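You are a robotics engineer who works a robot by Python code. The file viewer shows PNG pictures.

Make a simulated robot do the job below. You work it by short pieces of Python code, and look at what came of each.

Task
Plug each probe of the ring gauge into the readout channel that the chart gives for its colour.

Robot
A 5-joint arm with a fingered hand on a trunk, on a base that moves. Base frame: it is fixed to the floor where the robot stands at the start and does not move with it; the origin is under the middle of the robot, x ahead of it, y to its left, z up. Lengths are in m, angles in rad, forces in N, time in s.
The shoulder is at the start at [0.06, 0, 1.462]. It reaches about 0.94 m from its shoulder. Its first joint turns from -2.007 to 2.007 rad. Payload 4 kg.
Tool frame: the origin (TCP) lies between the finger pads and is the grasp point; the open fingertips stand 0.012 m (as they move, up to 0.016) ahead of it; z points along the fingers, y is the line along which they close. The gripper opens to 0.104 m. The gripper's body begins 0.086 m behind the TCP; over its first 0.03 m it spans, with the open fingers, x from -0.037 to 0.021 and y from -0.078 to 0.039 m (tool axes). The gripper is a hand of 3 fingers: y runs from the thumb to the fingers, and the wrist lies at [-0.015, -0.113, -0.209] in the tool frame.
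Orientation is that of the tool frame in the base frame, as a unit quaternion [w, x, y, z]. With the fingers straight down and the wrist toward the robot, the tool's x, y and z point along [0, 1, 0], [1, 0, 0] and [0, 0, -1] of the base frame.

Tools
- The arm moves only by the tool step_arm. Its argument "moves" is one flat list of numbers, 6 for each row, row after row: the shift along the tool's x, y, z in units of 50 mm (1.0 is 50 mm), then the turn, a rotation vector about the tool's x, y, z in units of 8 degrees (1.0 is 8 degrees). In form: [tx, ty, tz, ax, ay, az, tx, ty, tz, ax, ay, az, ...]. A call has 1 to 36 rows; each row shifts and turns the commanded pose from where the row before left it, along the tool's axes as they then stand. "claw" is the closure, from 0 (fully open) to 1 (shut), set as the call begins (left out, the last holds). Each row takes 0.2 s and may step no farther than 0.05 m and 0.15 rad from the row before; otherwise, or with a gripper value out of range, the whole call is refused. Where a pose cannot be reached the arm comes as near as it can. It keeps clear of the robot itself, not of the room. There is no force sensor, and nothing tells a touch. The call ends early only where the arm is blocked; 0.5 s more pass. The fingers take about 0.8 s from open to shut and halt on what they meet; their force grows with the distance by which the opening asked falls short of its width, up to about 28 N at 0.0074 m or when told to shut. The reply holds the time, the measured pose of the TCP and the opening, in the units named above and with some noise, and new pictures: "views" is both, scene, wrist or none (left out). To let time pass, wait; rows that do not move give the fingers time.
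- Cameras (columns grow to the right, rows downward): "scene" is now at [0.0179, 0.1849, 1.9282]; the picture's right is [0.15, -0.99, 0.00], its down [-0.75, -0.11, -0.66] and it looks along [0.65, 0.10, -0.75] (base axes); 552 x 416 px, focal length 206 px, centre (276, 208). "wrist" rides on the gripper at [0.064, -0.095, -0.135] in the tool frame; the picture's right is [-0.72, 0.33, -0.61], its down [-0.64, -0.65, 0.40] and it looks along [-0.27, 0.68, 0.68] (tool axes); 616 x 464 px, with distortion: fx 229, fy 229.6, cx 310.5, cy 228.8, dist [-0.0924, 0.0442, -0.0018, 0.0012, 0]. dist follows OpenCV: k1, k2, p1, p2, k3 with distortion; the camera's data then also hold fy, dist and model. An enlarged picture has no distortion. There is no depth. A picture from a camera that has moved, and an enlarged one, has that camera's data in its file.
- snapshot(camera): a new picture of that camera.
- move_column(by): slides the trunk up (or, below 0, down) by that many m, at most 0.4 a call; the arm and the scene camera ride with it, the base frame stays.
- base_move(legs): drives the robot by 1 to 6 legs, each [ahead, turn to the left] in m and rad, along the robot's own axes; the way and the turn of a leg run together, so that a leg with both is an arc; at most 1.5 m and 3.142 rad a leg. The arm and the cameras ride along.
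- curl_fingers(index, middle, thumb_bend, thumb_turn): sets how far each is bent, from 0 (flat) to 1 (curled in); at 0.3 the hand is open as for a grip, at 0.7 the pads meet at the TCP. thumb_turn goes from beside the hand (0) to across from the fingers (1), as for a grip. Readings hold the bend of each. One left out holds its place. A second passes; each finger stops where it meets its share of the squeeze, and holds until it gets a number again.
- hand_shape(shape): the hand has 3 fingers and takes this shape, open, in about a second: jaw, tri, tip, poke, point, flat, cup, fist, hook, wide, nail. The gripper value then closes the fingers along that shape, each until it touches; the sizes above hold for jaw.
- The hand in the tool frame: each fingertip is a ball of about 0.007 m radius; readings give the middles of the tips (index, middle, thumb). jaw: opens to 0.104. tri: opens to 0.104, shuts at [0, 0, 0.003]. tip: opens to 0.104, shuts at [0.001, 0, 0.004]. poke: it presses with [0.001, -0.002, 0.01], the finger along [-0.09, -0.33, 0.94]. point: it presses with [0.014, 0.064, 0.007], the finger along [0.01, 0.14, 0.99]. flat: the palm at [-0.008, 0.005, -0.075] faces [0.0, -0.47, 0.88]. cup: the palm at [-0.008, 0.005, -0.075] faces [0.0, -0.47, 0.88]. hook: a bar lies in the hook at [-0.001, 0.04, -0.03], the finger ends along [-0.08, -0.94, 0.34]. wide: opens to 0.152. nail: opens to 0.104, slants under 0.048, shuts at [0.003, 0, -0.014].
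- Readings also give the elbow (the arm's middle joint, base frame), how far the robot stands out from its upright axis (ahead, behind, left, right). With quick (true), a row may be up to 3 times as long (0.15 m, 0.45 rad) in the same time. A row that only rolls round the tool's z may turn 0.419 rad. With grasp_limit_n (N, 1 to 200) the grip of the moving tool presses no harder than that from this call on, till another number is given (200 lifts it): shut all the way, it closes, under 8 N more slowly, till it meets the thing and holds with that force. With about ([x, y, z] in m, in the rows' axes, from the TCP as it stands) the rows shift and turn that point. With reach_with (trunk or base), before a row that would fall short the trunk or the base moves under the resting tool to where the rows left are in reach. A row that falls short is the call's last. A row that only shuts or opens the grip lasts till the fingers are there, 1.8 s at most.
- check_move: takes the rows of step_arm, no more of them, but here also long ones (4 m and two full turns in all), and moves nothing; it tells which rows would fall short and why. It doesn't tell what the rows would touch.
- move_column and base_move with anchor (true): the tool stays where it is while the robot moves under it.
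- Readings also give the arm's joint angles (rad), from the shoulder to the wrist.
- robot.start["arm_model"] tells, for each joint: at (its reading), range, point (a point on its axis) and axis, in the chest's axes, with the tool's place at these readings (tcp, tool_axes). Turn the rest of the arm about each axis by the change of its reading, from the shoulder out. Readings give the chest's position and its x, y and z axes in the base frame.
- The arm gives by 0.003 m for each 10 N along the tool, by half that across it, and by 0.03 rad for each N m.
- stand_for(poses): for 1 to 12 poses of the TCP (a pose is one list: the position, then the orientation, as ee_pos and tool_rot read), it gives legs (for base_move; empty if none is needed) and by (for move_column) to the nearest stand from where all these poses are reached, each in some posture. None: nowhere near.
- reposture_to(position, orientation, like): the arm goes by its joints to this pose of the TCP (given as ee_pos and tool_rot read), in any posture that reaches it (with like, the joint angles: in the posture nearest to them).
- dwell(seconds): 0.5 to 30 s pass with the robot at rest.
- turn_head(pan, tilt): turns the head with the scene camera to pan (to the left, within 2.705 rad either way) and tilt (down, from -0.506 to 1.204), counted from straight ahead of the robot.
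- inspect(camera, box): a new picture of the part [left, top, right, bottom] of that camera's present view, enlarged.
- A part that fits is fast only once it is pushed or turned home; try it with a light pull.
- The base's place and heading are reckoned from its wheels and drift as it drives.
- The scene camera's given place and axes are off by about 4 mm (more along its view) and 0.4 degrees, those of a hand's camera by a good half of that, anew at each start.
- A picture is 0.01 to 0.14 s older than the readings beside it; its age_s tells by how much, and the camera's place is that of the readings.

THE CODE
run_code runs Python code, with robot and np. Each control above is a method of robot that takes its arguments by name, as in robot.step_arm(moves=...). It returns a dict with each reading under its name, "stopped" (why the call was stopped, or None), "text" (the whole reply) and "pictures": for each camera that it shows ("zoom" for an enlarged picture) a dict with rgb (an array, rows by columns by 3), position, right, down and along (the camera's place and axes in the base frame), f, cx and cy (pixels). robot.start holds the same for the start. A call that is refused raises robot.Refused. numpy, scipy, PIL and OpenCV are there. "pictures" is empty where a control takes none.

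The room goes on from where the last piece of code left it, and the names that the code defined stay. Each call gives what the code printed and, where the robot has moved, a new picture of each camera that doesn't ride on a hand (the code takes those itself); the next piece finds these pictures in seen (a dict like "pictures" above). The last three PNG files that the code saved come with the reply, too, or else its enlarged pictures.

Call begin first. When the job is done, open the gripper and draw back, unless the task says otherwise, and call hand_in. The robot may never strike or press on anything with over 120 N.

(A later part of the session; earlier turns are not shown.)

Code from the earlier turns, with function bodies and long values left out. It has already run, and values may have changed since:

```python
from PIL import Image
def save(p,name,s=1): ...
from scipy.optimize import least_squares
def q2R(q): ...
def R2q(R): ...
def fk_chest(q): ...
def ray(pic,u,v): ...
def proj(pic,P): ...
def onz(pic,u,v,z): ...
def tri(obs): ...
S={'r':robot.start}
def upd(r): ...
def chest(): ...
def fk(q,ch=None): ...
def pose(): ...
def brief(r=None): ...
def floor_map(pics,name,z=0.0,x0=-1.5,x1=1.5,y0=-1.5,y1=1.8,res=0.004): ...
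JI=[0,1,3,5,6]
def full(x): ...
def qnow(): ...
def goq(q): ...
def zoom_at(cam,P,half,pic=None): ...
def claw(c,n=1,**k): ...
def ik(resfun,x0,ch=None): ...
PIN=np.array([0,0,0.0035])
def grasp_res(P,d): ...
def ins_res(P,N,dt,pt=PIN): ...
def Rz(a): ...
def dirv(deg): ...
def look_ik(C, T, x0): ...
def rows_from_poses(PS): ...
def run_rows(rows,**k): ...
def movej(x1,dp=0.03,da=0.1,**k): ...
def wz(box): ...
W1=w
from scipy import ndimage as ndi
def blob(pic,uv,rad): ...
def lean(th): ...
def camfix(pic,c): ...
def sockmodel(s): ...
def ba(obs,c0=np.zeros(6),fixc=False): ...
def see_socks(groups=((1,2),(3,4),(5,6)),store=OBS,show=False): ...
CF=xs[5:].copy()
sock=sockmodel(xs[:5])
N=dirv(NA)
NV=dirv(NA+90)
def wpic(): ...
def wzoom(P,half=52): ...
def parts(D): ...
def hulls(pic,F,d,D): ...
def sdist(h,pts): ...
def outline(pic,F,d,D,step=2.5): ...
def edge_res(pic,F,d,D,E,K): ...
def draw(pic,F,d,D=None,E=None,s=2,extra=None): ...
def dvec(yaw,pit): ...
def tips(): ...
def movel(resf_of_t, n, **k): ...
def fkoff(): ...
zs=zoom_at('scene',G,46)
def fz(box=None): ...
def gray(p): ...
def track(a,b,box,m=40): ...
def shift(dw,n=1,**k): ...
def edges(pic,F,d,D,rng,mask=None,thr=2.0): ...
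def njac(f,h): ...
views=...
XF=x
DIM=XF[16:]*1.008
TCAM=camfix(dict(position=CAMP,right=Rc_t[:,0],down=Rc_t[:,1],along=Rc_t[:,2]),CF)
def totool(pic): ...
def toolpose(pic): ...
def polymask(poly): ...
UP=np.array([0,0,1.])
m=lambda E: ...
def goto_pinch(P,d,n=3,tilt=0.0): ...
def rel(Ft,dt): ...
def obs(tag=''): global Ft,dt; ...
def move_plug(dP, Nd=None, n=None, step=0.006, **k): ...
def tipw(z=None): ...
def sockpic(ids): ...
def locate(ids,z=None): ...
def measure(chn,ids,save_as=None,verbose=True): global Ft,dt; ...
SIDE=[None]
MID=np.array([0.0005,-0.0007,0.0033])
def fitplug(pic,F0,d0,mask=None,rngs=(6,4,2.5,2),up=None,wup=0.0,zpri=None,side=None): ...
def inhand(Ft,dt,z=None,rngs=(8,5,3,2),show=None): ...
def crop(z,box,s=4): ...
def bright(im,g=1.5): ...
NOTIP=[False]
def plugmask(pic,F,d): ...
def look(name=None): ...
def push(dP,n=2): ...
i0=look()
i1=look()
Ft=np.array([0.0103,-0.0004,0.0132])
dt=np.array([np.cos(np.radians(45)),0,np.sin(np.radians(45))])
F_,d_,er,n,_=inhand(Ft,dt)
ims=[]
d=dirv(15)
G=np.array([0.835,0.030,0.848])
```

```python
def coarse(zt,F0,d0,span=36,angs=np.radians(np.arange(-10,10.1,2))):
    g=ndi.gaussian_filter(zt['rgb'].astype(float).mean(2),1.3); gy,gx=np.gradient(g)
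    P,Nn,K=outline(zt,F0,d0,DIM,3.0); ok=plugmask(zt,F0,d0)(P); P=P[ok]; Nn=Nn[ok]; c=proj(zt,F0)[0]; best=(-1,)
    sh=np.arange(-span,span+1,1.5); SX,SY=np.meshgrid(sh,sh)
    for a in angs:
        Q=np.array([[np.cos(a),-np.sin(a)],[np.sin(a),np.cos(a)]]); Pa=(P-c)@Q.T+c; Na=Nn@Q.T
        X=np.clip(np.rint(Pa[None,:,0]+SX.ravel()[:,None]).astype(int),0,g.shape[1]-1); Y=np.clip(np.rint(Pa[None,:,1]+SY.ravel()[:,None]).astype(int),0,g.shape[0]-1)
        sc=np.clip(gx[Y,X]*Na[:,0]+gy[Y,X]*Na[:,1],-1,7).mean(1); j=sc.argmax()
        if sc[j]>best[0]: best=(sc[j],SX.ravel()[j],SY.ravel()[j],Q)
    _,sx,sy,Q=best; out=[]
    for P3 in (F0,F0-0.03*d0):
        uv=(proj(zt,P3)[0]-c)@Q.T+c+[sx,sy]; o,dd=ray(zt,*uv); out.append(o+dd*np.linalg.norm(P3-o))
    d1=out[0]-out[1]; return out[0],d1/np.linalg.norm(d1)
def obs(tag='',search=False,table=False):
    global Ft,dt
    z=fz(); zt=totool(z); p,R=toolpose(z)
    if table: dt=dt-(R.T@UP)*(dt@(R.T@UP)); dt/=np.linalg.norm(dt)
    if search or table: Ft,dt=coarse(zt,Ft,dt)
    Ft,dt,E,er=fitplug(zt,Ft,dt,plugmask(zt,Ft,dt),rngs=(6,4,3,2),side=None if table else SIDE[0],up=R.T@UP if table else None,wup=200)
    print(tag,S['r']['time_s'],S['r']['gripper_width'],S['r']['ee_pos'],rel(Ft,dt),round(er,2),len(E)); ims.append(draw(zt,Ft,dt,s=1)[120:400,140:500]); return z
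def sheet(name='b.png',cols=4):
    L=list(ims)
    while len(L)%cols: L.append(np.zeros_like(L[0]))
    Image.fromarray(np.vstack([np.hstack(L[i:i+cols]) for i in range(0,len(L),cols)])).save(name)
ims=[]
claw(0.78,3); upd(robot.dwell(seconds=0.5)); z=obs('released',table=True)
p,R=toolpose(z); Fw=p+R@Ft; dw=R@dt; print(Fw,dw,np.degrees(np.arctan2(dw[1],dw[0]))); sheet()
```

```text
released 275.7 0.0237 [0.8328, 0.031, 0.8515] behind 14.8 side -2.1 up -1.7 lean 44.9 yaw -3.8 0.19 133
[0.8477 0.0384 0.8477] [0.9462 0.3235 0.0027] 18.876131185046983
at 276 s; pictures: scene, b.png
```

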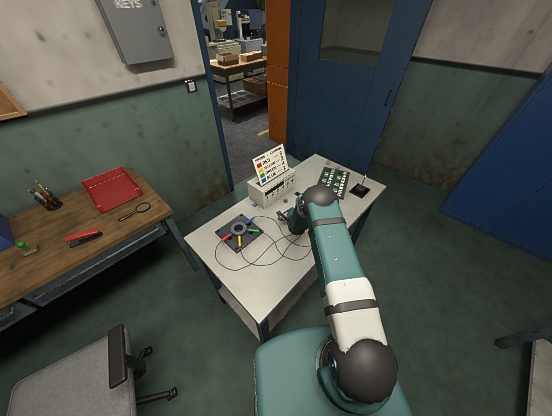

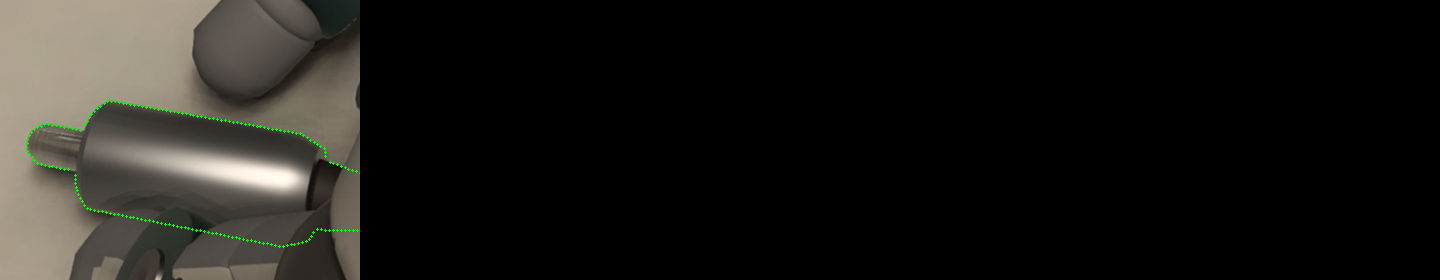

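```python
def relv():
    s_=(MID-Ft)@dt; o=Ft+s_*dt-MID; upv=np.cross([0,1,0],dt); upv/=np.linalg.norm(upv)
    if upv[0]<0: upv=-upv
    return -s_,o[1],o@upv
def move_pinch(dP,dyaw=0.0,n=2,tilt=0.0):
    global Ft,dt
    ch=chest(); p,R=fk(qnow(),ch); P0=p+R@PIN; y0=R[:,1]; d0=np.cross(UP,y0); d0/=np.linalg.norm(d0); t0=R[2,1]
    def rf(t):
        dd=Rz(np.radians(dyaw)*t)@d0; PP=P0+np.array(dP)*t; tt=t0+(np.sin(np.radians(tilt))-t0)*t
        return lambda p,R: np.r_[p+R@PIN-PP,0.2*(R[2,1]-tt),0.2*(R[:,1]@dd)]
    x,e=ik(rf(1.0),qnow()[JI],ch); p1,R1=fk(full(x),ch)
    r=movel(rf,n)
    if r is not None: Ft,dt=R1.T@(p+R@Ft-p1),R1.T@R@dt   # a plug that lies still
    return r
def centre(z,behind,up,dyaw=0.0,tilt=0.0):
    p,R=toolpose(z); dw=R@dt; G=p+R@(Ft-behind*dt); dP=G-(p+R@MID)-UP*up; move_pinch(dP,dyaw,tilt=tilt); upd(robot.dwell(seconds=0.5))
ims=[]
centre(z,0.020,-0.0015,1.0); z=obs('centred',table=True)
for i in range(3):
    move_pinch([0,0,-0.0013],n=1); z=obs('press',table=True)
sheet()
```

```text
centred 277.1 0.0249 [0.827, 0.0322, 0.8508] behind 19.5 side 0.7 up -1.8 lean 42.9 yaw -2.8 0.19 140
press 277.7 0.0238 [0.827, 0.0307, 0.8523] behind 19.5 side -0.1 up -1.7 lean 42.8 yaw -2.9 0.2 140
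press 278.4 0.0217 [0.8272, 0.0297, 0.8515] behind 19.8 side -1.5 up -1.3 lean 42.8 yaw -4.9 0.19 141
press 279.1 0.024 [0.8277, 0.0298, 0.8516] behind 19.5 side -1.7 up -1.5 lean 43.0 yaw -4.9 0.2 141
at 279 s; pictures: scene, b.png
```

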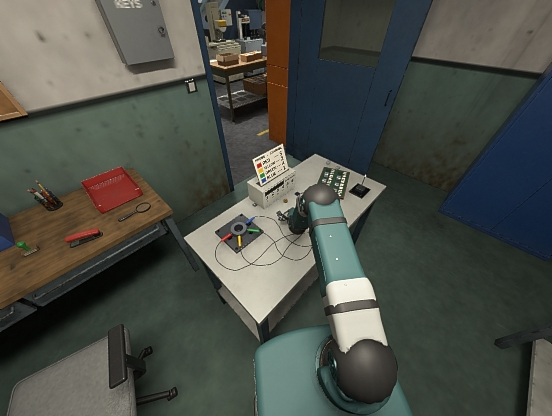

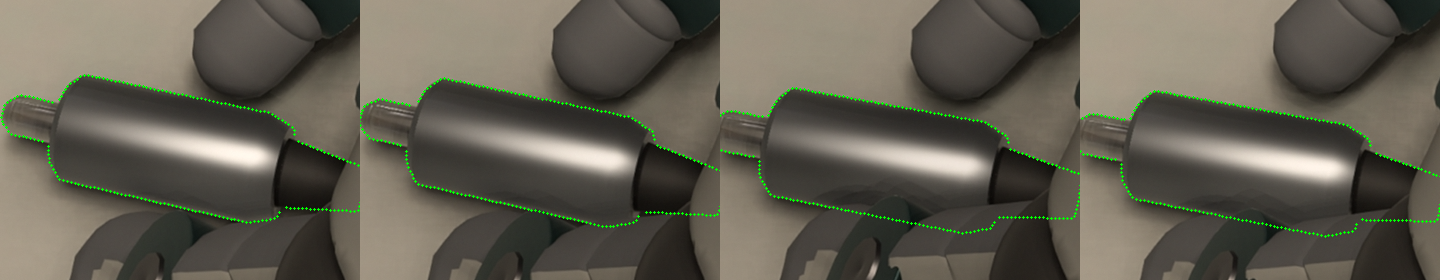

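```python
ims=[]
shift([0,0,0.003]); z=obs('eased',table=True)
claw(0.908,3); upd(robot.dwell(seconds=0.5)); SIDE[0]=None; obs('closed',search=True)
shift([0,0,0.003]); obs('up3',search=True)
shift([0,0,0.004]); obs('up7',search=True)
for i in range(2):
    upd(robot.dwell(seconds=2)); obs()
shift([0,0,0.005]); obs('up12',search=True)
upd(robot.dwell(seconds=2)); obs()
sheet()
```

```text
eased 279.8 0.0224 [0.8258, 0.0297, 0.853] behind 19.5 side -0.9 up -1.9 lean 42.8 yaw -5.0 0.2 140
closed 281.6 0.0109 [0.8258, 0.0301, 0.8526] behind 20.0 side -1.7 up -1.9 lean 42.4 yaw -5.5 0.2 142
up3 282.0 0.0111 [0.8272, 0.0318, 0.8549] behind 20.0 side -1.6 up -4.1 lean 41.8 yaw -4.9 0.2 138
up7 282.5 0.0109 [0.8248, 0.0312, 0.8586] behind 20.1 side -2.1 up -7.0 lean 42.2 yaw -4.7 0.18 122
 284.5 0.0105 [0.8252, 0.031, 0.8586] behind 20.2 side -2.1 up -7.9 lean 42.1 yaw -5.2 0.17 117
 286.5 0.0105 [0.8252, 0.031, 0.8586] behind 20.1 side -2.3 up -7.7 lean 42.1 yaw -5.1 0.18 119
up12 287.2 0.0098 [0.8263, 0.0316, 0.8631] behind 20.2 side -2.0 up -13.0 lean 41.9 yaw -5.4 0.09 108
 289.2 0.0098 [0.8263, 0.0317, 0.8631] behind 20.1 side -2.0 up -12.9 lean 42.0 yaw -5.4 0.15 106
at 289 s; pictures: scene, b.png
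```

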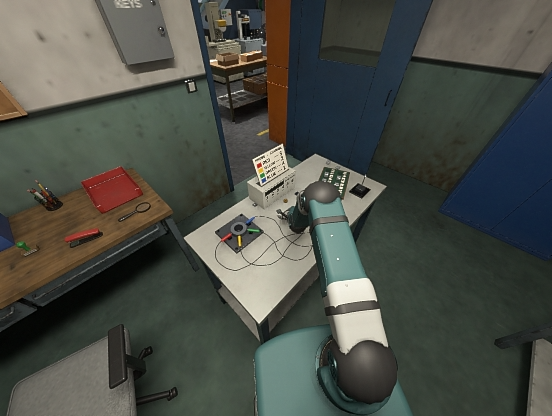

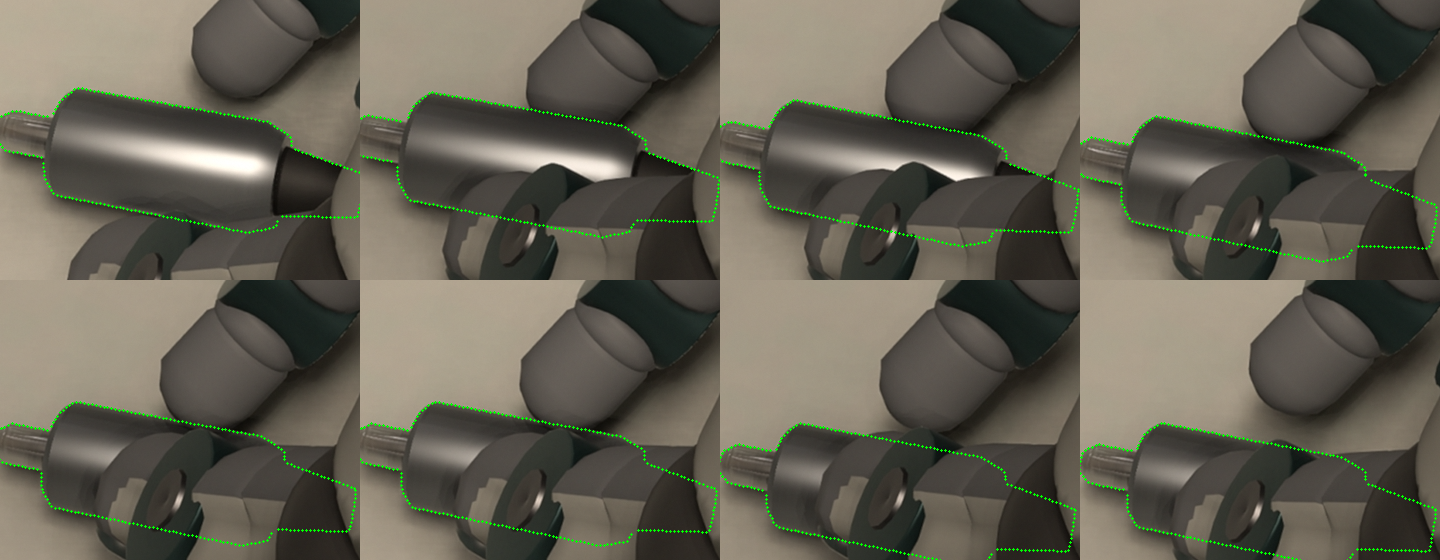

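```python
ims=[]
claw(0.78,3); upd(robot.dwell(seconds=0.5)); z=obs('open',table=True)
centre(z,0.017,-0.0025,2.0); z=obs('centred',table=True)
claw(0.885,3); upd(robot.dwell(seconds=0.5)); z=obs('closed',table=True)
def wyaw(z):
    p,R=toolpose(z); dw=R@dt; hy=np.cross(UP,R[:,1]); print('   plug front',(p+R@Ft).round(4),'yaw %.1f hand yaw %.1f'%(np.degrees(np.arctan2(dw[1],dw[0])),np.degrees(np.arctan2(hy[1],hy[0]))))
wyaw(z)
for i in range(4):
    b0=relv()[0]; move_pinch([0,0,0.0004],6.0,n=4); 
    R=pose()[1]; dt=np.cross(R.T@UP,[0,1,0]); dt/=np.linalg.norm(dt); Ft=MID+b0*dt-0.0025*(R.T@UP)
    z=obs('turn',table=True); wyaw(z)
sheet()
```

```text
open 290.8 0.0221 [0.8263, 0.0317, 0.8631] behind 20.2 side -2.0 up -12.9 lean 42.6 yaw -5.0 0.06 128
centred 292.1 0.0221 [0.8296, 0.0345, 0.8534] behind 16.3 side -0.7 up -2.8 lean 39.9 yaw -3.2 0.17 140
closed 294.1 0.0134 [0.8299, 0.0335, 0.854] behind 15.9 side -1.2 up -3.3 lean 40.2 yaw -3.6 0.18 122
   plug front [0.8462 0.0427 0.8497] yaw 21.5 hand yaw 17.8
turn 295.4 0.0117 [0.8307, 0.0341, 0.8547] behind 16.2 side -1.9 up -3.0 lean 31.1 yaw 2.2 0.18 121
   plug front [0.8456 0.043  0.8504] yaw 21.9 hand yaw 24.1
turn 296.7 0.012 [0.8287, 0.0342, 0.8547] behind 15.9 side -2.2 up -2.6 lean 24.6 yaw 2.0 0.19 116
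   plug front [0.8449 0.0455 0.8494] yaw 28.0 hand yaw 30.1
turn 298.3 0.0119 [0.8291, 0.0344, 0.855] behind 16.5 side -1.4 up -3.9 lean 18.8 yaw 6.0 0.23 105
   plug front [0.845  0.045  0.8488] yaw 30.0 hand yaw 36.0
turn 299.6 0.0111 [0.8309, 0.0346, 0.8555] behind 16.3 side -0.9 up -5.6 lean 13.7 yaw 9.7 0.21 106
   plug front [0.8442 0.0452 0.8474] yaw 32.3 hand yaw 42.0
at 300 s; pictures: scene, b.png
```

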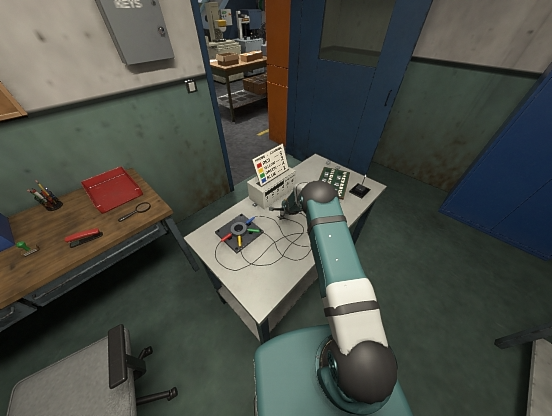

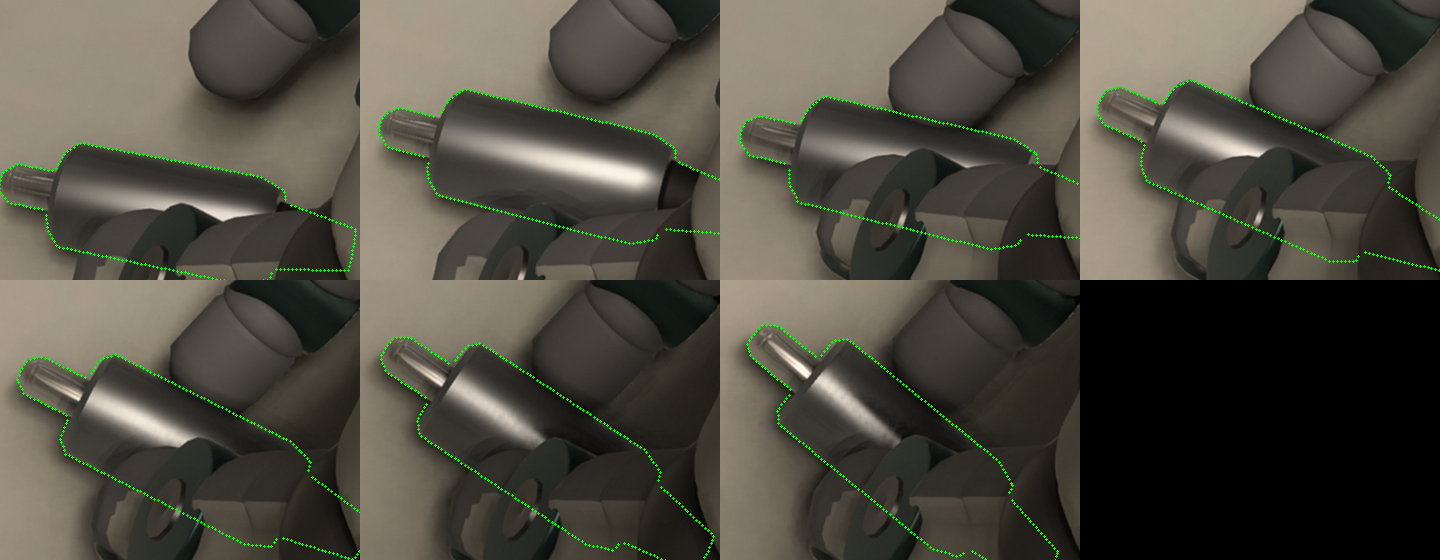

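```python
ims=[]
claw(0.78,3); upd(robot.dwell(seconds=0.5)); z=obs('open',table=True); wyaw(z)
p,R=toolpose(z); FW=p+R@Ft; DW=R@dt
move_pinch([0,0,0.045],-6,n=5)
upd(robot.hand_shape(shape='nail')); claw(0.76,4); upd(robot.dwell(seconds=0.5)); print(S['r']['fingertips'],S['r']['gripper_width'])
PIN=np.array([0.002,0,-0.014]); MID=np.array([0.002,-0.0005,-0.014])
BOX=[255,212,359,290]
z=fz(); p,R=toolpose(z); Ft,dt=R.T@(FW-p),R.T@DW
centre(z,0.017,-0.012); z=fz(); Image.fromarray(draw(totool(z),Ft,dt,extra=[MID]+list(np.array(S['r']['fingertips'])))).save('a.png'); sheet()
```

```text
open 301.3 0.0223 [0.831, 0.0346, 0.8553] behind 16.0 side -2.4 up -4.1 lean 13.9 yaw 10.3 0.24 114
   plug front [0.8433 0.0461 0.8486] yaw 31.7 hand yaw 42.0
[[0.0014, 0.019, -0.0139], [-0.009, -0.0042, -0.0474], [0.003, -0.0203, -0.0151]] 0.0249
at 308 s; pictures: scene, a.png, b.png
```

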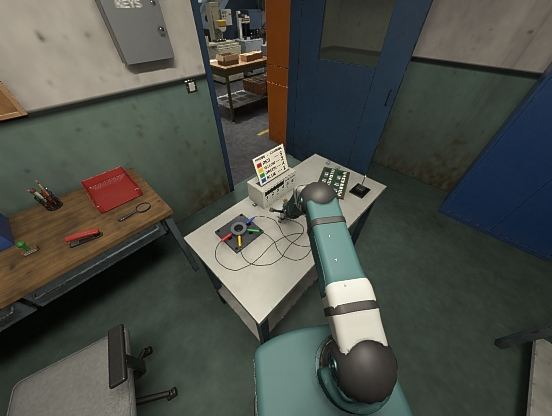

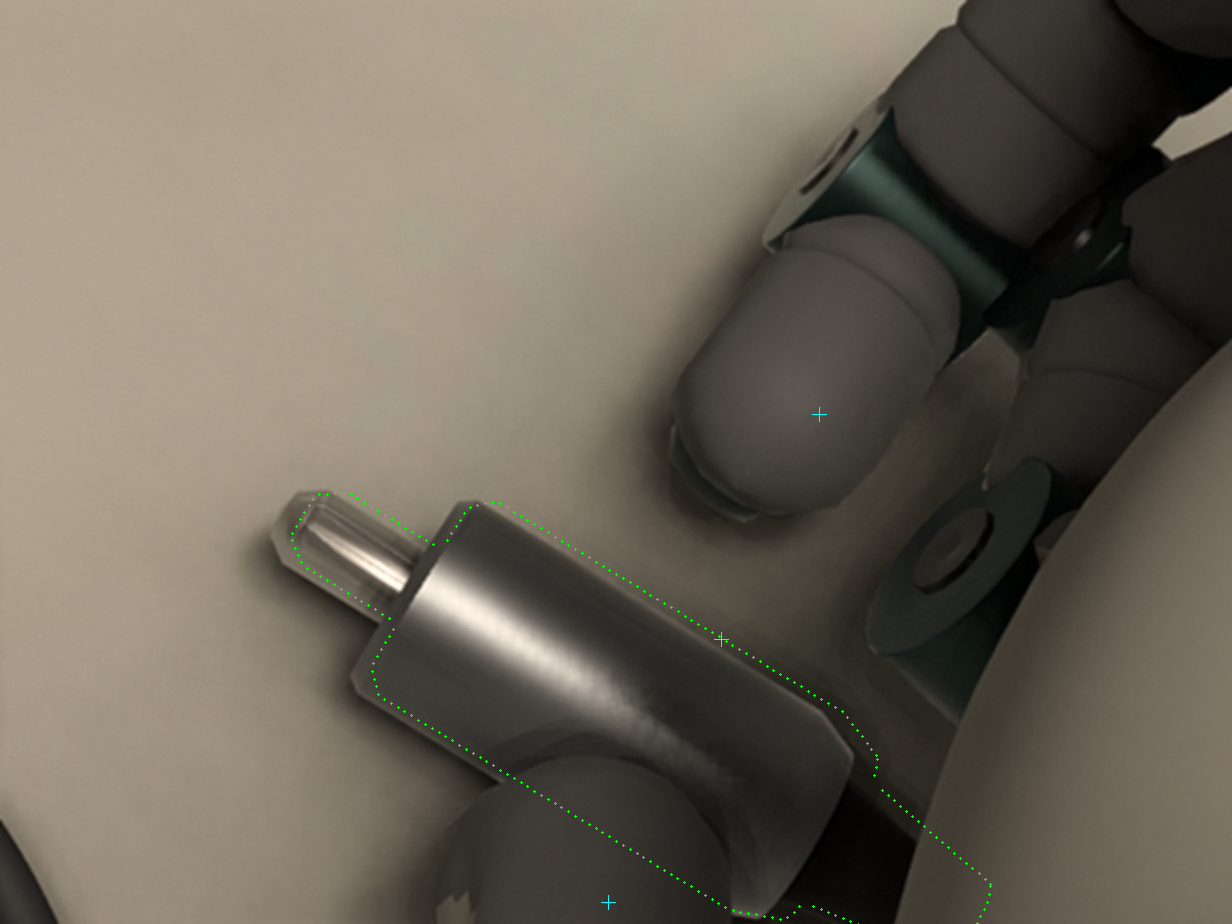

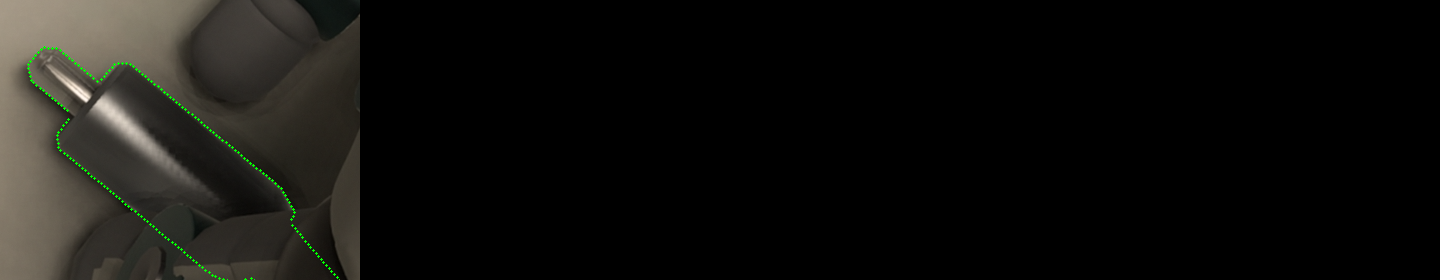

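```python
BOX=[252,224,356,302]
def obs(tag='',search=False,table=False):
    global Ft,dt
    z=fz(); zt=totool(z); p,R=toolpose(z)
    if table: dt=dt-(R.T@UP)*(dt@(R.T@UP)); dt/=np.linalg.norm(dt)
    if search or table: Ft,dt=coarse(zt,Ft,dt)
    Ft,dt,E,er=fitplug(zt,Ft,dt,plugmask(zt,Ft,dt),rngs=(6,4,3,2),side=None if table else SIDE[0],up=R.T@UP if table else None,wup=200)
    print(tag,S['r']['time_s'],S['r']['gripper_width'],S['r']['ee_pos'],rel(Ft,dt),round(er,2),len(E)); ims.append(bright(draw(zt,Ft,dt,s=1)[70:430,100:520],1.3)); return z
def rel(Ft,dt):
    s_=(MID-Ft)@dt; o=Ft+s_*dt-MID; upv=np.cross([0,1,0],dt); upv/=np.linalg.norm(upv)
    if upv[2]>0: upv=-upv
    return 'behind %.1f side %.1f up %.1f lean %.1f yaw %.1f'%(-s_*1e3,o[1]*1e3,o@upv*1e3,np.degrees(np.arctan2(dt[2],dt[0])),np.degrees(np.arcsin(dt[1])))
def relv():
    s_=(MID-Ft)@dt; o=Ft+s_*dt-MID; upv=np.cross([0,1,0],dt); upv/=np.linalg.norm(upv)
    if upv[2]>0: upv=-upv
    return -s_,o[1],o@upv
ims=[]
z=obs('hover',table=True); wyaw(z)
centre(z,0.017,-0.007); z=obs('centred',table=True); z0=z
ib=[350,60,470,190]; tb=[235,330,330,440]
for i in range(6):
    u0=relv()[2]; move_pinch([0,0,-0.001],n=1); z=obs('down',table=True); b,c=track(z0,z,ib,15)[0],track(z0,z,tb,15)[0]; print('   ',b,c)
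    if np.abs(b).max()>1.5 or np.abs(c).max()>2: break
sheet()
```

```text
hover 307.8 0.0249 [0.8289, 0.0368, 0.8468] behind 17.8 side -1.0 up -11.7 lean 18.5 yaw 4.4 0.21 143
   plug front [0.8434 0.0476 0.8501] yaw 31.7 hand yaw 36.1
centred 309.0 0.0249 [0.8294, 0.0385, 0.8431] behind 17.7 side 0.3 up -7.1 lean 19.1 yaw 4.8 0.13 128
down 309.7 0.0249 [0.8307, 0.0402, 0.8408] behind 16.7 side 0.4 up -5.7 lean 19.0 yaw 4.8 0.18 133
    [0. 0.] [-0.  0.]
down 310.0 0.0249 [0.8298, 0.0389, 0.84] behind 17.3 side 0.3 up -5.7 lean 19.1 yaw 4.8 0.15 125
    [0.1 0. ] [-0. -0.]
down 310.7 0.0249 [0.8313, 0.0401, 0.8392] behind 17.3 side 1.3 up -4.4 lean 19.3 yaw 4.7 0.11 115
    [0.2 0.1] [0.1 0. ]
down 311.1 0.0249 [0.8318, 0.0405, 0.8375] behind 17.3 side 1.3 up -4.0 lean 19.2 yaw 4.7 0.11 111
    [0.2 0.2] [0. 0.]
down 311.8 0.0249 [0.8307, 0.0401, 0.8388] behind 16.1 side 1.2 up -1.7 lean 18.5 yaw 4.5 0.37 124
    [ 0.4 -0. ] [0.1 0.1]
down 312.3 0.0249 [0.8304, 0.0407, 0.8365] behind 16.4 side 0.7 up -0.2 lean 18.3 yaw 4.6 0.3 122
    [ 1.2 -0.9] [0.1 0. ]
at 312 s; pictures: scene, b.png
```

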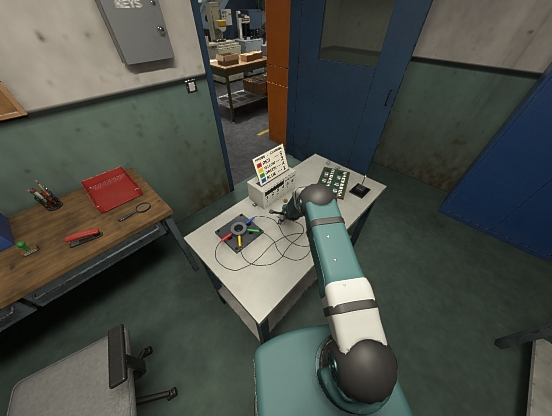

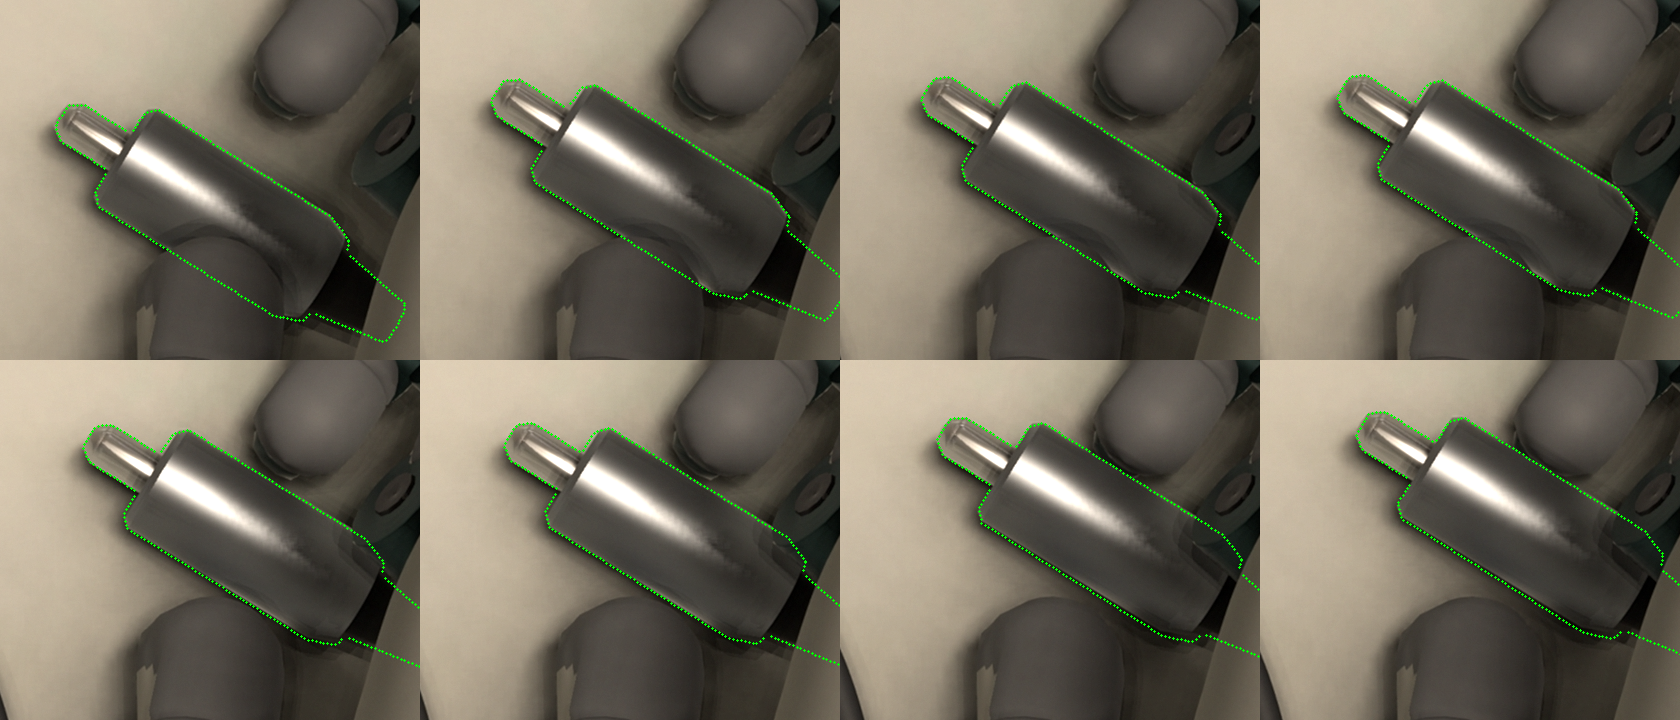

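```python
def plugmask(pic,F,d):
    def m(E):
        a=proj(pic,np.array([F,F-0.03*d])); ax=a[1]-a[0]; L=np.linalg.norm(ax); ax/=L; nn=np.array([-ax[1],ax[0]])
        s=(E-a[0])@ax/L*0.03; t=(E-a[0])@nn
        ok=((s<0.006))|((t<0)&(s<0.010))
        if NOTIP[0]: ok&=(s>-0.0055)
        return ok
    return m
ims=[]
move_pinch([0,0,-0.0008],n=1,tilt=2.0); z=obs('tilt',table=True); print(track(z0,z,ib,15)[0],track(z0,z,tb,15)[0])
r=claw(1.0,5,grasp_limit_n=5); upd(robot.dwell(seconds=1.0)); print(S['r']['fingertips']); z=obs('closed',search=True); save(z,'a.png',2)
shift([0,0,0.004]); obs('up4',search=True)
shift([0,0,0.005]); obs('up9',search=True)
for i in range(2):
    upd(robot.dwell(seconds=2)); z=obs()
print(S['r']['fingertips']); sheet(cols=3); Image.fromarray(bright(crop(z,[0,0,616,462],2))).save('c.png')
```

```text
tilt 313.0 0.0249 [0.8306, 0.0408, 0.8363] behind 17.0 side 3.0 up -2.0 lean 20.3 yaw 4.3 0.24 120
[ 3.9 -4.1] [0.3 0.2]
[[0.0034, 0.0101, -0.013], [-0.0091, -0.0039, -0.0573], [0.0033, -0.0131, -0.015]]
closed 316.5 0.0078 [0.8307, 0.0408, 0.8362] behind 17.5 side -3.2 up -1.5 lean 22.5 yaw 3.5 0.03 125
up4 317.2 0.0079 [0.8306, 0.0408, 0.8381] behind 17.5 side -3.5 up -1.7 lean 22.3 yaw 3.5 0.04 128
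up9 317.8 0.0079 [0.8305, 0.0416, 0.8426] behind 17.4 side -3.7 up -1.3 lean 24.0 yaw 4.9 0.02 115
 319.8 0.0079 [0.8306, 0.0415, 0.8426] behind 17.4 side -3.5 up -1.7 lean 22.4 yaw 3.8 0.01 121
 321.8 0.0079 [0.8306, 0.0416, 0.8426] behind 17.4 side -3.6 up -1.5 lean 23.0 yaw 4.2 0.06 119
[[0.0034, 0.0101, -0.013], [-0.0091, -0.0039, -0.0573], [0.0033, -0.0131, -0.015]]
at 322 s; pictures: scene, a.png, b.png, c.png
```

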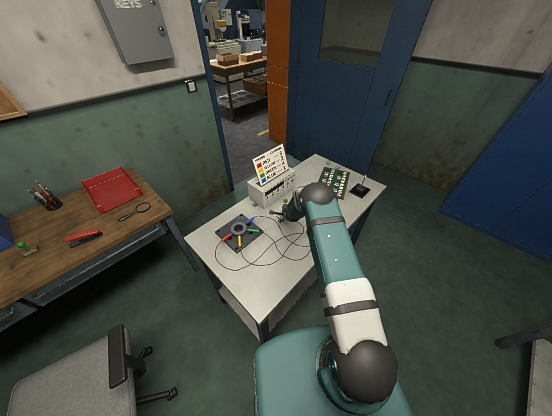

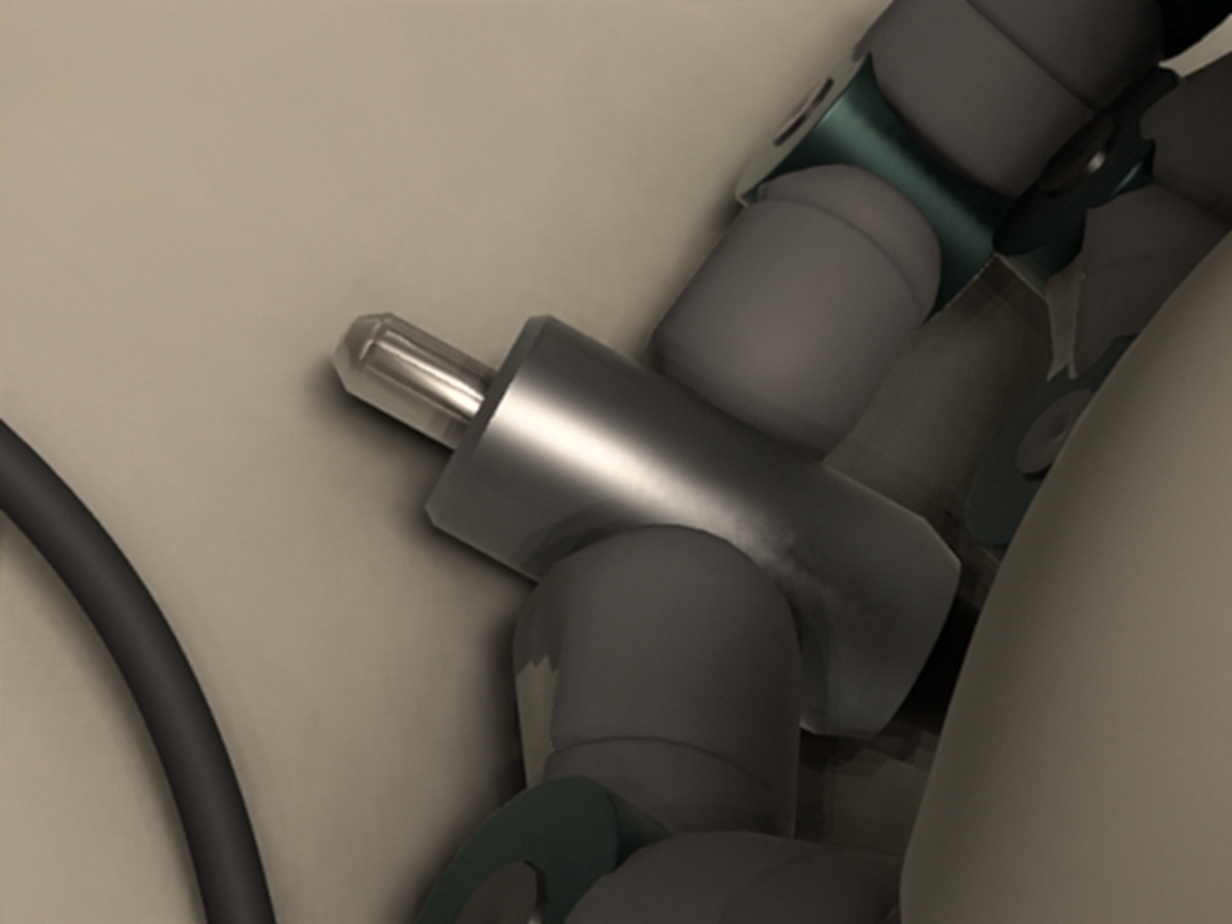

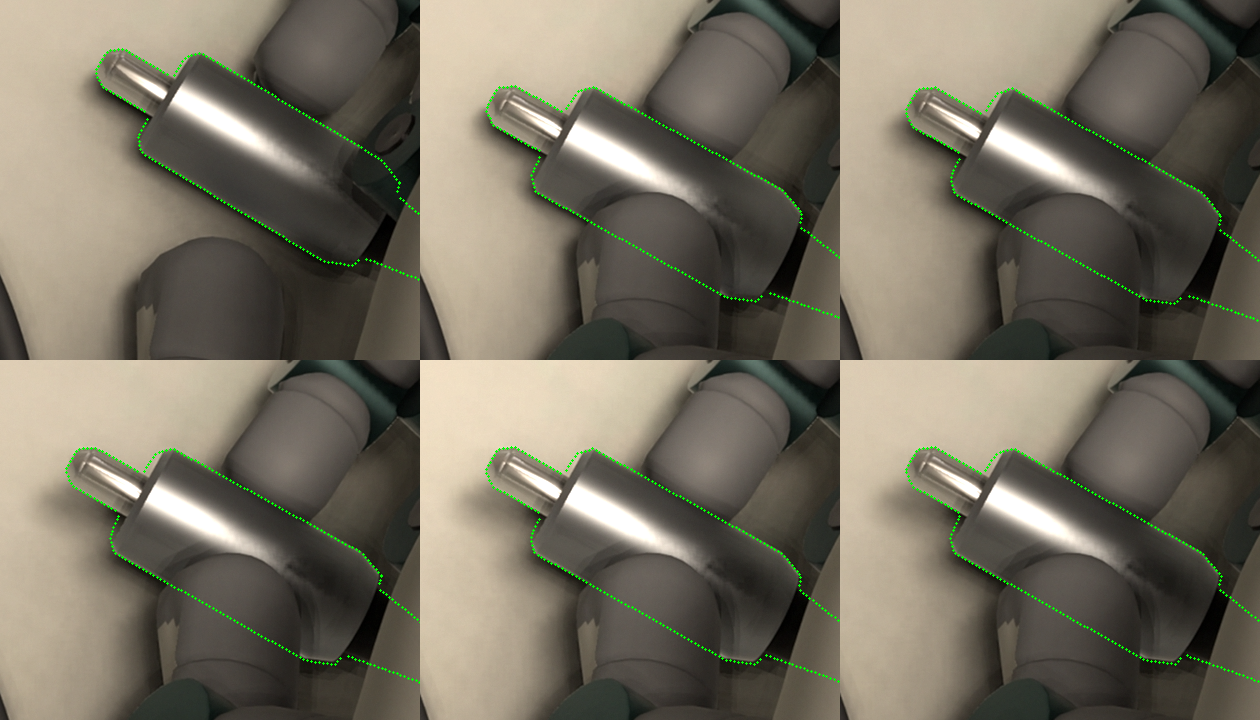

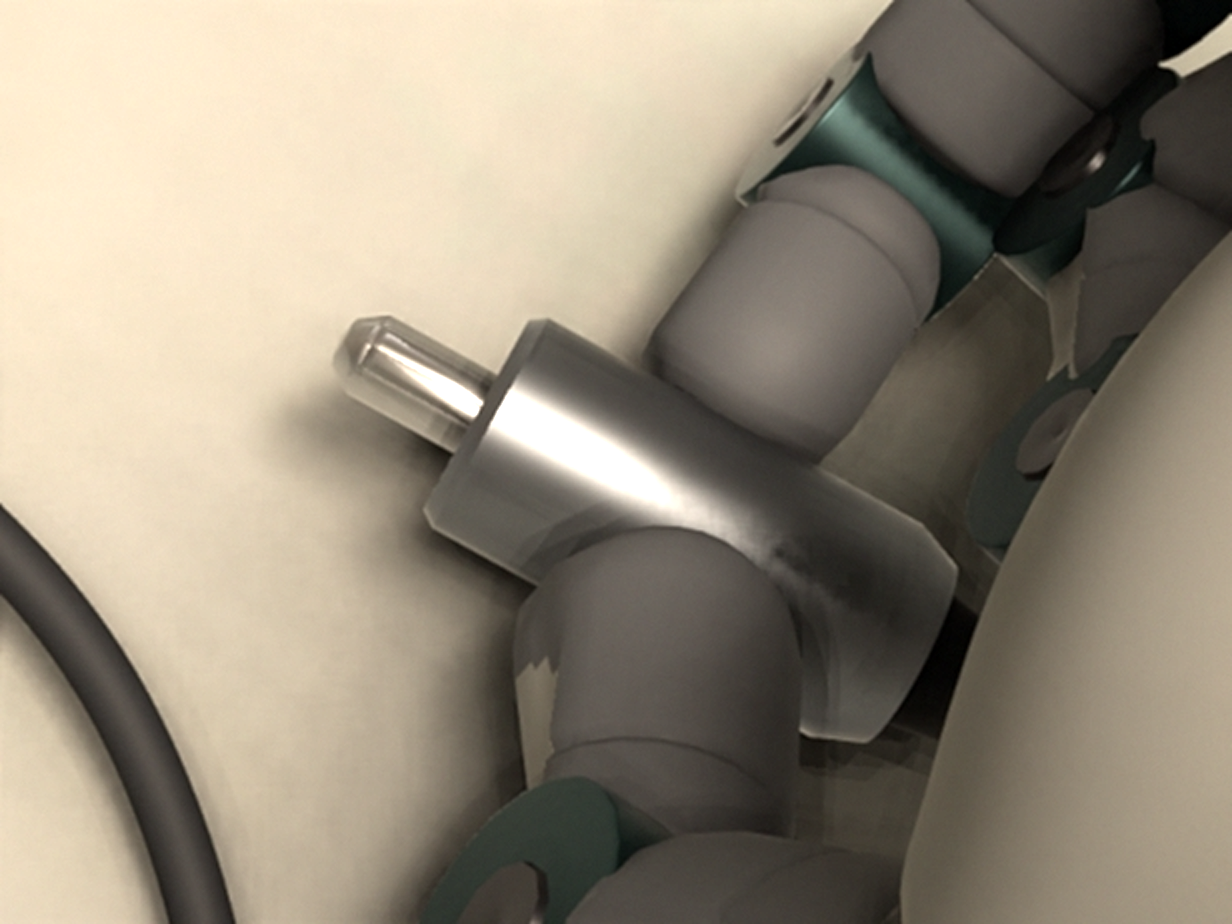

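```python
ZN5=z; ims=[]
for lim in (9,14):
    r=claw(1.0,3,grasp_limit_n=lim); upd(robot.dwell(seconds=1.5)); print(lim,S['r']['fingertips']); z=obs('lim',search=True); print(track(ZN5,z,[160,150,300,280],30),track(ZN5,z,[330,60,470,190],30),track(ZN5,z,[250,300,400,420],30))
    upd(robot.dwell(seconds=2)); z=obs('lim'); print(track(ZN5,z,[160,150,300,280],30))
sheet()
```

```text
9 [[0.0034, 0.0101, -0.013], [-0.0087, -0.0024, -0.0577], [0.0033, -0.0131, -0.015]]
lim 324.1 0.0076 [0.8306, 0.0415, 0.8426] behind 17.6 side -3.7 up -1.4 lean 23.4 yaw 5.7 0.08 118
(array([-0.2, -3.3]), 0.99) (array([-0.2,  0.9]), 1.0) (array([-2.3, -3.4]), 0.99)
lim 326.1 0.0076 [0.8306, 0.0416, 0.8426] behind 17.5 side -3.7 up -1.4 lean 23.1 yaw 5.5 0.01 120
(array([-0.2, -3.3]), 0.99)
14 [[0.0034, 0.0101, -0.013], [-0.0087, -0.0024, -0.0577], [0.0033, -0.0131, -0.015]]
lim 328.2 0.0073 [0.8306, 0.0416, 0.8426] behind 17.6 side -3.9 up -1.4 lean 23.1 yaw 5.9 0.0 116
(array([-1.4, -2.9]), 0.99) (array([-1.2,  2. ]), 1.0) (array([-3.3, -3.8]), 0.99)
lim 330.2 0.0073 [0.8306, 0.0416, 0.8426] behind 17.6 side -4.1 up -1.1 lean 24.4 yaw 6.8 0.04 119
(array([-1.4, -2.8]), 0.99)
at 330 s; pictures: scene, b.png
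```

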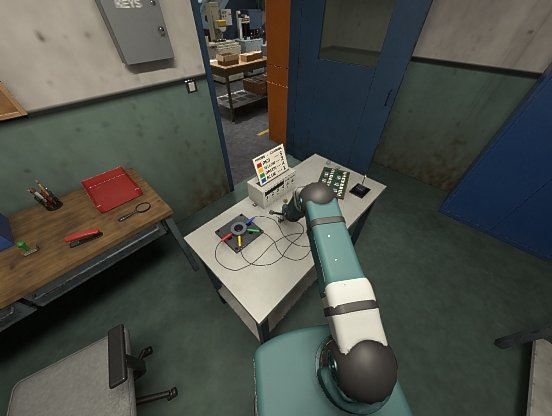

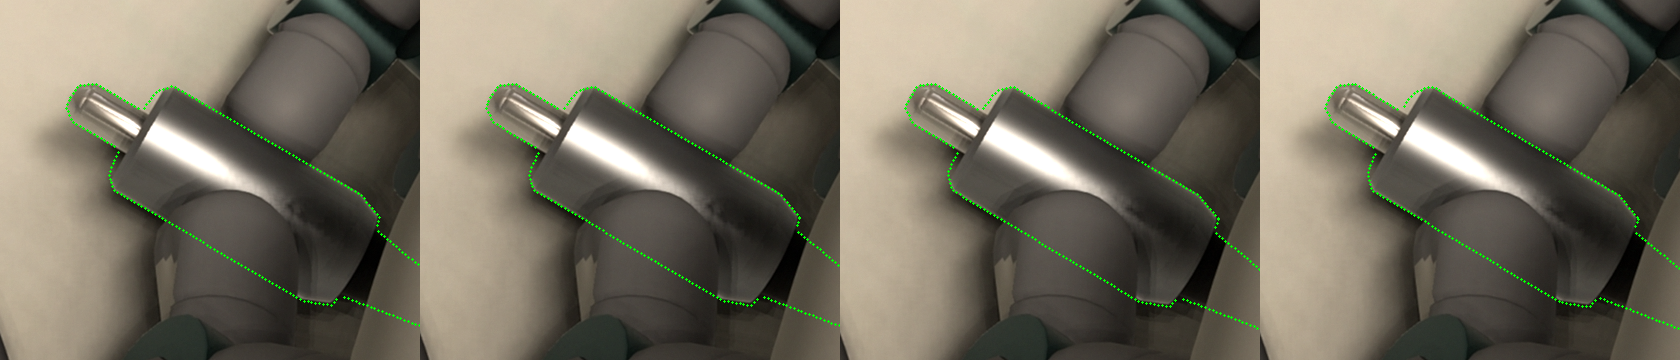

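```python
def edges(pic,F,d,D,rng,mask=None,thr=2.0):
    g=ndi.gaussian_filter(pic['rgb'].astype(float).mean(2),0.7); g=ndi.spline_filter(g); P,Nn,K=outline(pic,F,d,D)
    t=np.arange(-rng,rng+0.01,0.25); X=P[:,None,:]+Nn[:,None,:]*t[None,:,None]
    Tn=np.stack([-Nn[:,1],Nn[:,0]],1)
    I=np.mean([ndi.map_coordinates(g,[X[...,1]+k*Tn[:,1:2],X[...,0]+k*Tn[:,0:1]],order=3,mode='mirror',prefilter=False) for k in (-1,0,1)],0)
    G=np.abs(np.gradient(I,0.25,axis=1)); j=G.argmax(1); gm=G.max(1); ii=np.arange(len(P))
    ok=(gm>thr)&(j>0)&(j<len(t)-1); jj=np.clip(j,1,len(t)-2); a,b,c=G[ii,jj-1],G[ii,jj],G[ii,jj+1]
    dlt=np.clip(0.5*(a-c)/np.minimum(a-2*b+c,-1e-9),-1,1)*0.25; E=X[ii,j]+Nn*dlt[:,None]
    if mask is not None: ok&=mask(E)
    return E[ok],K[ok]
ZN=totool(z)
def fullmask(pic,F,d):
    def m(E):
        a=proj(pic,np.array([F,F-0.03*d])); ax=a[1]-a[0]; L=np.linalg.norm(ax); ax/=L; nn=np.array([-ax[1],ax[0]])
        s=(E-a[0])@ax/L*0.03; t=(E-a[0])@nn
        return (s<0.006)|((t<0)&(s<0.009))|((t<0)&(s>0.021)&(s<0.031))|((t>0)&(s>0.0265)&(s<0.031))
    return m
D=DIM.copy(); D[3]=0.0092; D[8]=0.0007; D[1]=0.0295; D0=D.copy()
F_=Ft-0.0006*dt; a=np.cross(dt,[0,1,0]); a/=np.linalg.norm(a); b=np.cross(dt,a); dt0=dt.copy()
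dv=lambda y:(dt0+y[3]*a+y[4]*b)/np.linalg.norm(dt0+y[3]*a+y[4]*b)
Xv=XF[:16].reshape(4,4).copy()
for i in range(4): Xv[i,:3]-=0.0005*dvec(Xv[i,3],0)
x=np.r_[Xv.ravel(),F_,0,0,D]; hh=np.r_[np.tile([2e-5]*3+[5e-4],4),[2e-5]*3,5e-4,5e-4,[2e-5]*12]; sig=np.array([1e-7]+[0.002]*11)
for i,v in enumerate(views):  # carry the scale change along the ray
    x[4*i:4*i+3]=v[0]['position']+(x[4*i:4*i+3]-v[0]['position'])*1.008
for rng in (5,3,2,2):
    EK=[edges(v[0],x[4*i:4*i+3],dvec(x[4*i+3],0),x[21:],rng,v[1]) for i,v in enumerate(views)]
    EN=edges(ZN,x[16:19],dv(x[16:21]),x[21:],rng,fullmask(ZN,x[16:19],dv(x[16:21])))
    f=lambda x: np.concatenate([edge_res(v[0],x[4*i:4*i+3],dvec(x[4*i+3],0),x[21:],*EK[i]) for i,v in enumerate(views)]+[1.5*edge_res(ZN,x[16:19],dv(x[16:21]),x[21:],*EN),(x[21:]-D0)/sig*np.r_[0.001,[1]*11]])
    s=least_squares(f,x,jac=njac(f,hh),x_scale=hh*50,loss='soft_l1',f_scale=0.3,max_nfev=25); x=s.x
    print(x[:16].reshape(4,4)[:,2],(x[21:]*1000).round(2),np.median(np.abs(s.fun)),rel(x[16:19],dv(x[16:21])))
Image.fromarray(bright(draw(ZN,x[16:19],dv(x[16:21]),x[21:],EN[0],s=3)[380:1200,450:1550],1.3)).save('a.png'); XG=x; FN,DN=x[16:19],dv(x[16:21])
```

```text
[0.8477 0.8488 0.847  0.8501] [ 7.04 29.29  2.63  9.01  1.58  1.54  2.89  5.89  0.84 10.4   4.42  2.71] 0.14813230612121586 behind 17.2 side -3.5 up -1.9 lean 20.0 yaw 3.5
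[0.8476 0.8487 0.846  0.8499] [ 7.05 29.31  2.64  9.03  1.59  1.54  2.89  5.9   0.83 10.53  4.43  2.7 ] 0.13875004412581404 behind 17.2 side -3.4 up -2.1 lean 20.1 yaw 3.5
[0.8477 0.8487 0.8457 0.8499] [ 7.05 29.3   2.64  9.02  1.59  1.53  2.89  5.9   0.83 10.63  4.42  2.69] 0.12751121206103022 behind 17.2 side -3.4 up -2.0 lean 20.1 yaw 3.5
[0.8477 0.8488 0.8457 0.85  ] [ 7.04 29.3   2.64  9.02  1.59  1.53  2.88  5.9   0.84 10.63  4.42  2.68] 0.12631035858544948 behind 17.2 side -3.5 up -2.0 lean 20.0 yaw 3.5
at 330 s; pictures: a.png
```

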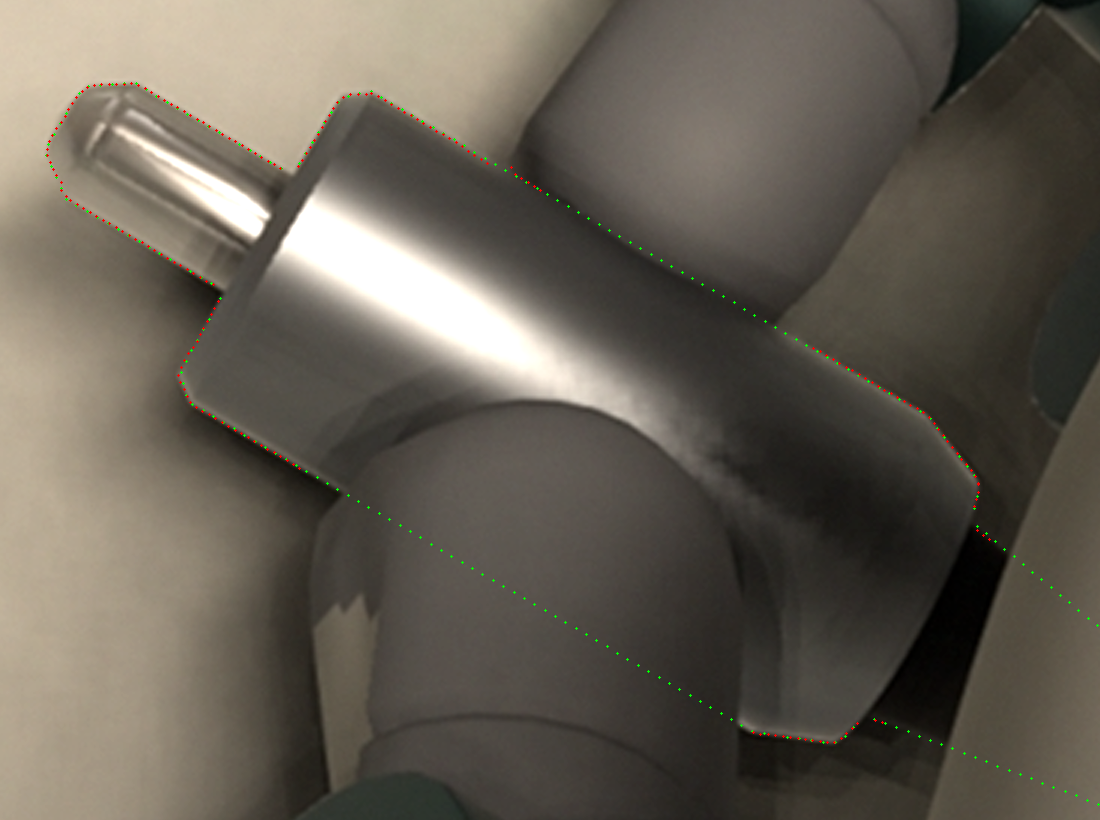

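```python
SC=1.015; DIM=XG[21:]*SC; LP=DIM[3]
Ft=TCAM['position']+(FN-TCAM['position'])*SC; dt=DN.copy()
plugmask0=plugmask
def plugmask(pic,F,d):
    def m(E):
        a=proj(pic,np.array([F,F-0.03*d])); ax=a[1]-a[0]; L=np.linalg.norm(ax); ax/=L; nn=np.array([-ax[1],ax[0]])
        s=(E-a[0])@ax/L*0.03; t=(E-a[0])@nn
        ok=(s<0.006)|((t<0)&(s<0.009))|((t<0)&(s>0.0215)&(s<0.030))|((t>0)&(s>0.0268)&(s<0.030))
        if NOTIP[0]: ok&=(s>NOTIP[0])
        return ok
    return m
ims=[]; z=obs('refit'); wyaw(z)
c,C=chest(); hd=C[:,0]
for fwd in (0,0.03,0.05):
    for dz in (0,-0.08):
        ch=(c+hd*fwd+[0,0,dz],C)
        x,e=ik(ins_res(sock[2]+0.011*N,N,dt,Ft+LP*dt),[0,1.2,0.9,0.7,0.9],ch); p,R=fk(full(x),ch); cam=p+R@TCAM['position']
        print(fwd,dz,x.round(2),round(e,4),'tilt',round(np.degrees(np.arcsin(R[2,1]))),'cam rel socket',((cam-sock[2])@N).round(3),((cam-sock[2])@NV).round(3),(cam-sock[2])[2].round(3))
# chart and box top
print('box top front-left',tri([(camfix(W1,CF),47/1.5,122/1.5),(zs,374/2,76/2)]) if False else '')
w=wpic(); save(w,'a.png',1.5); zs=zoom_at('scene',sock[2]+[0,0,0.05],60); save(zs,'b.png',2)
```

```text
refit 330.2 0.0073 [0.8306, 0.0416, 0.8426] behind 17.2 side -2.1 up -4.0 lean 20.0 yaw 3.5 0.14 180
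   plug front [0.842  0.0512 0.8543] yaw 32.6 hand yaw 36.1
0 0 [-0.01  1.64  0.21  0.81  1.05] 0.0186 tilt -20 cam rel socket -0.024 0.044 0.16
0 -0.08 [-0.01  1.52  0.21  0.95  1.06] 0.0124 tilt -22 cam rel socket -0.017 0.039 0.159
0.03 0 [-0.01  1.56  0.34  0.84  1.06] 0.0 tilt -24 cam rel socket -0.002 0.029 0.16
0.03 -0.08 [-0.01  1.34  0.56  0.85  1.06] 0.0 tilt -24 cam rel socket -0.002 0.029 0.16
0.05 0 [-0.01  1.38  0.71  0.66  1.06] 0.0 tilt -24 cam rel socket -0.002 0.029 0.16
0.05 -0.08 [-0.01  1.21  0.8   0.73  1.06] 0.0 tilt -24 cam rel socket -0.002 0.029 0.16
box top front-left
at 330 s; pictures: a.png, b.png
```

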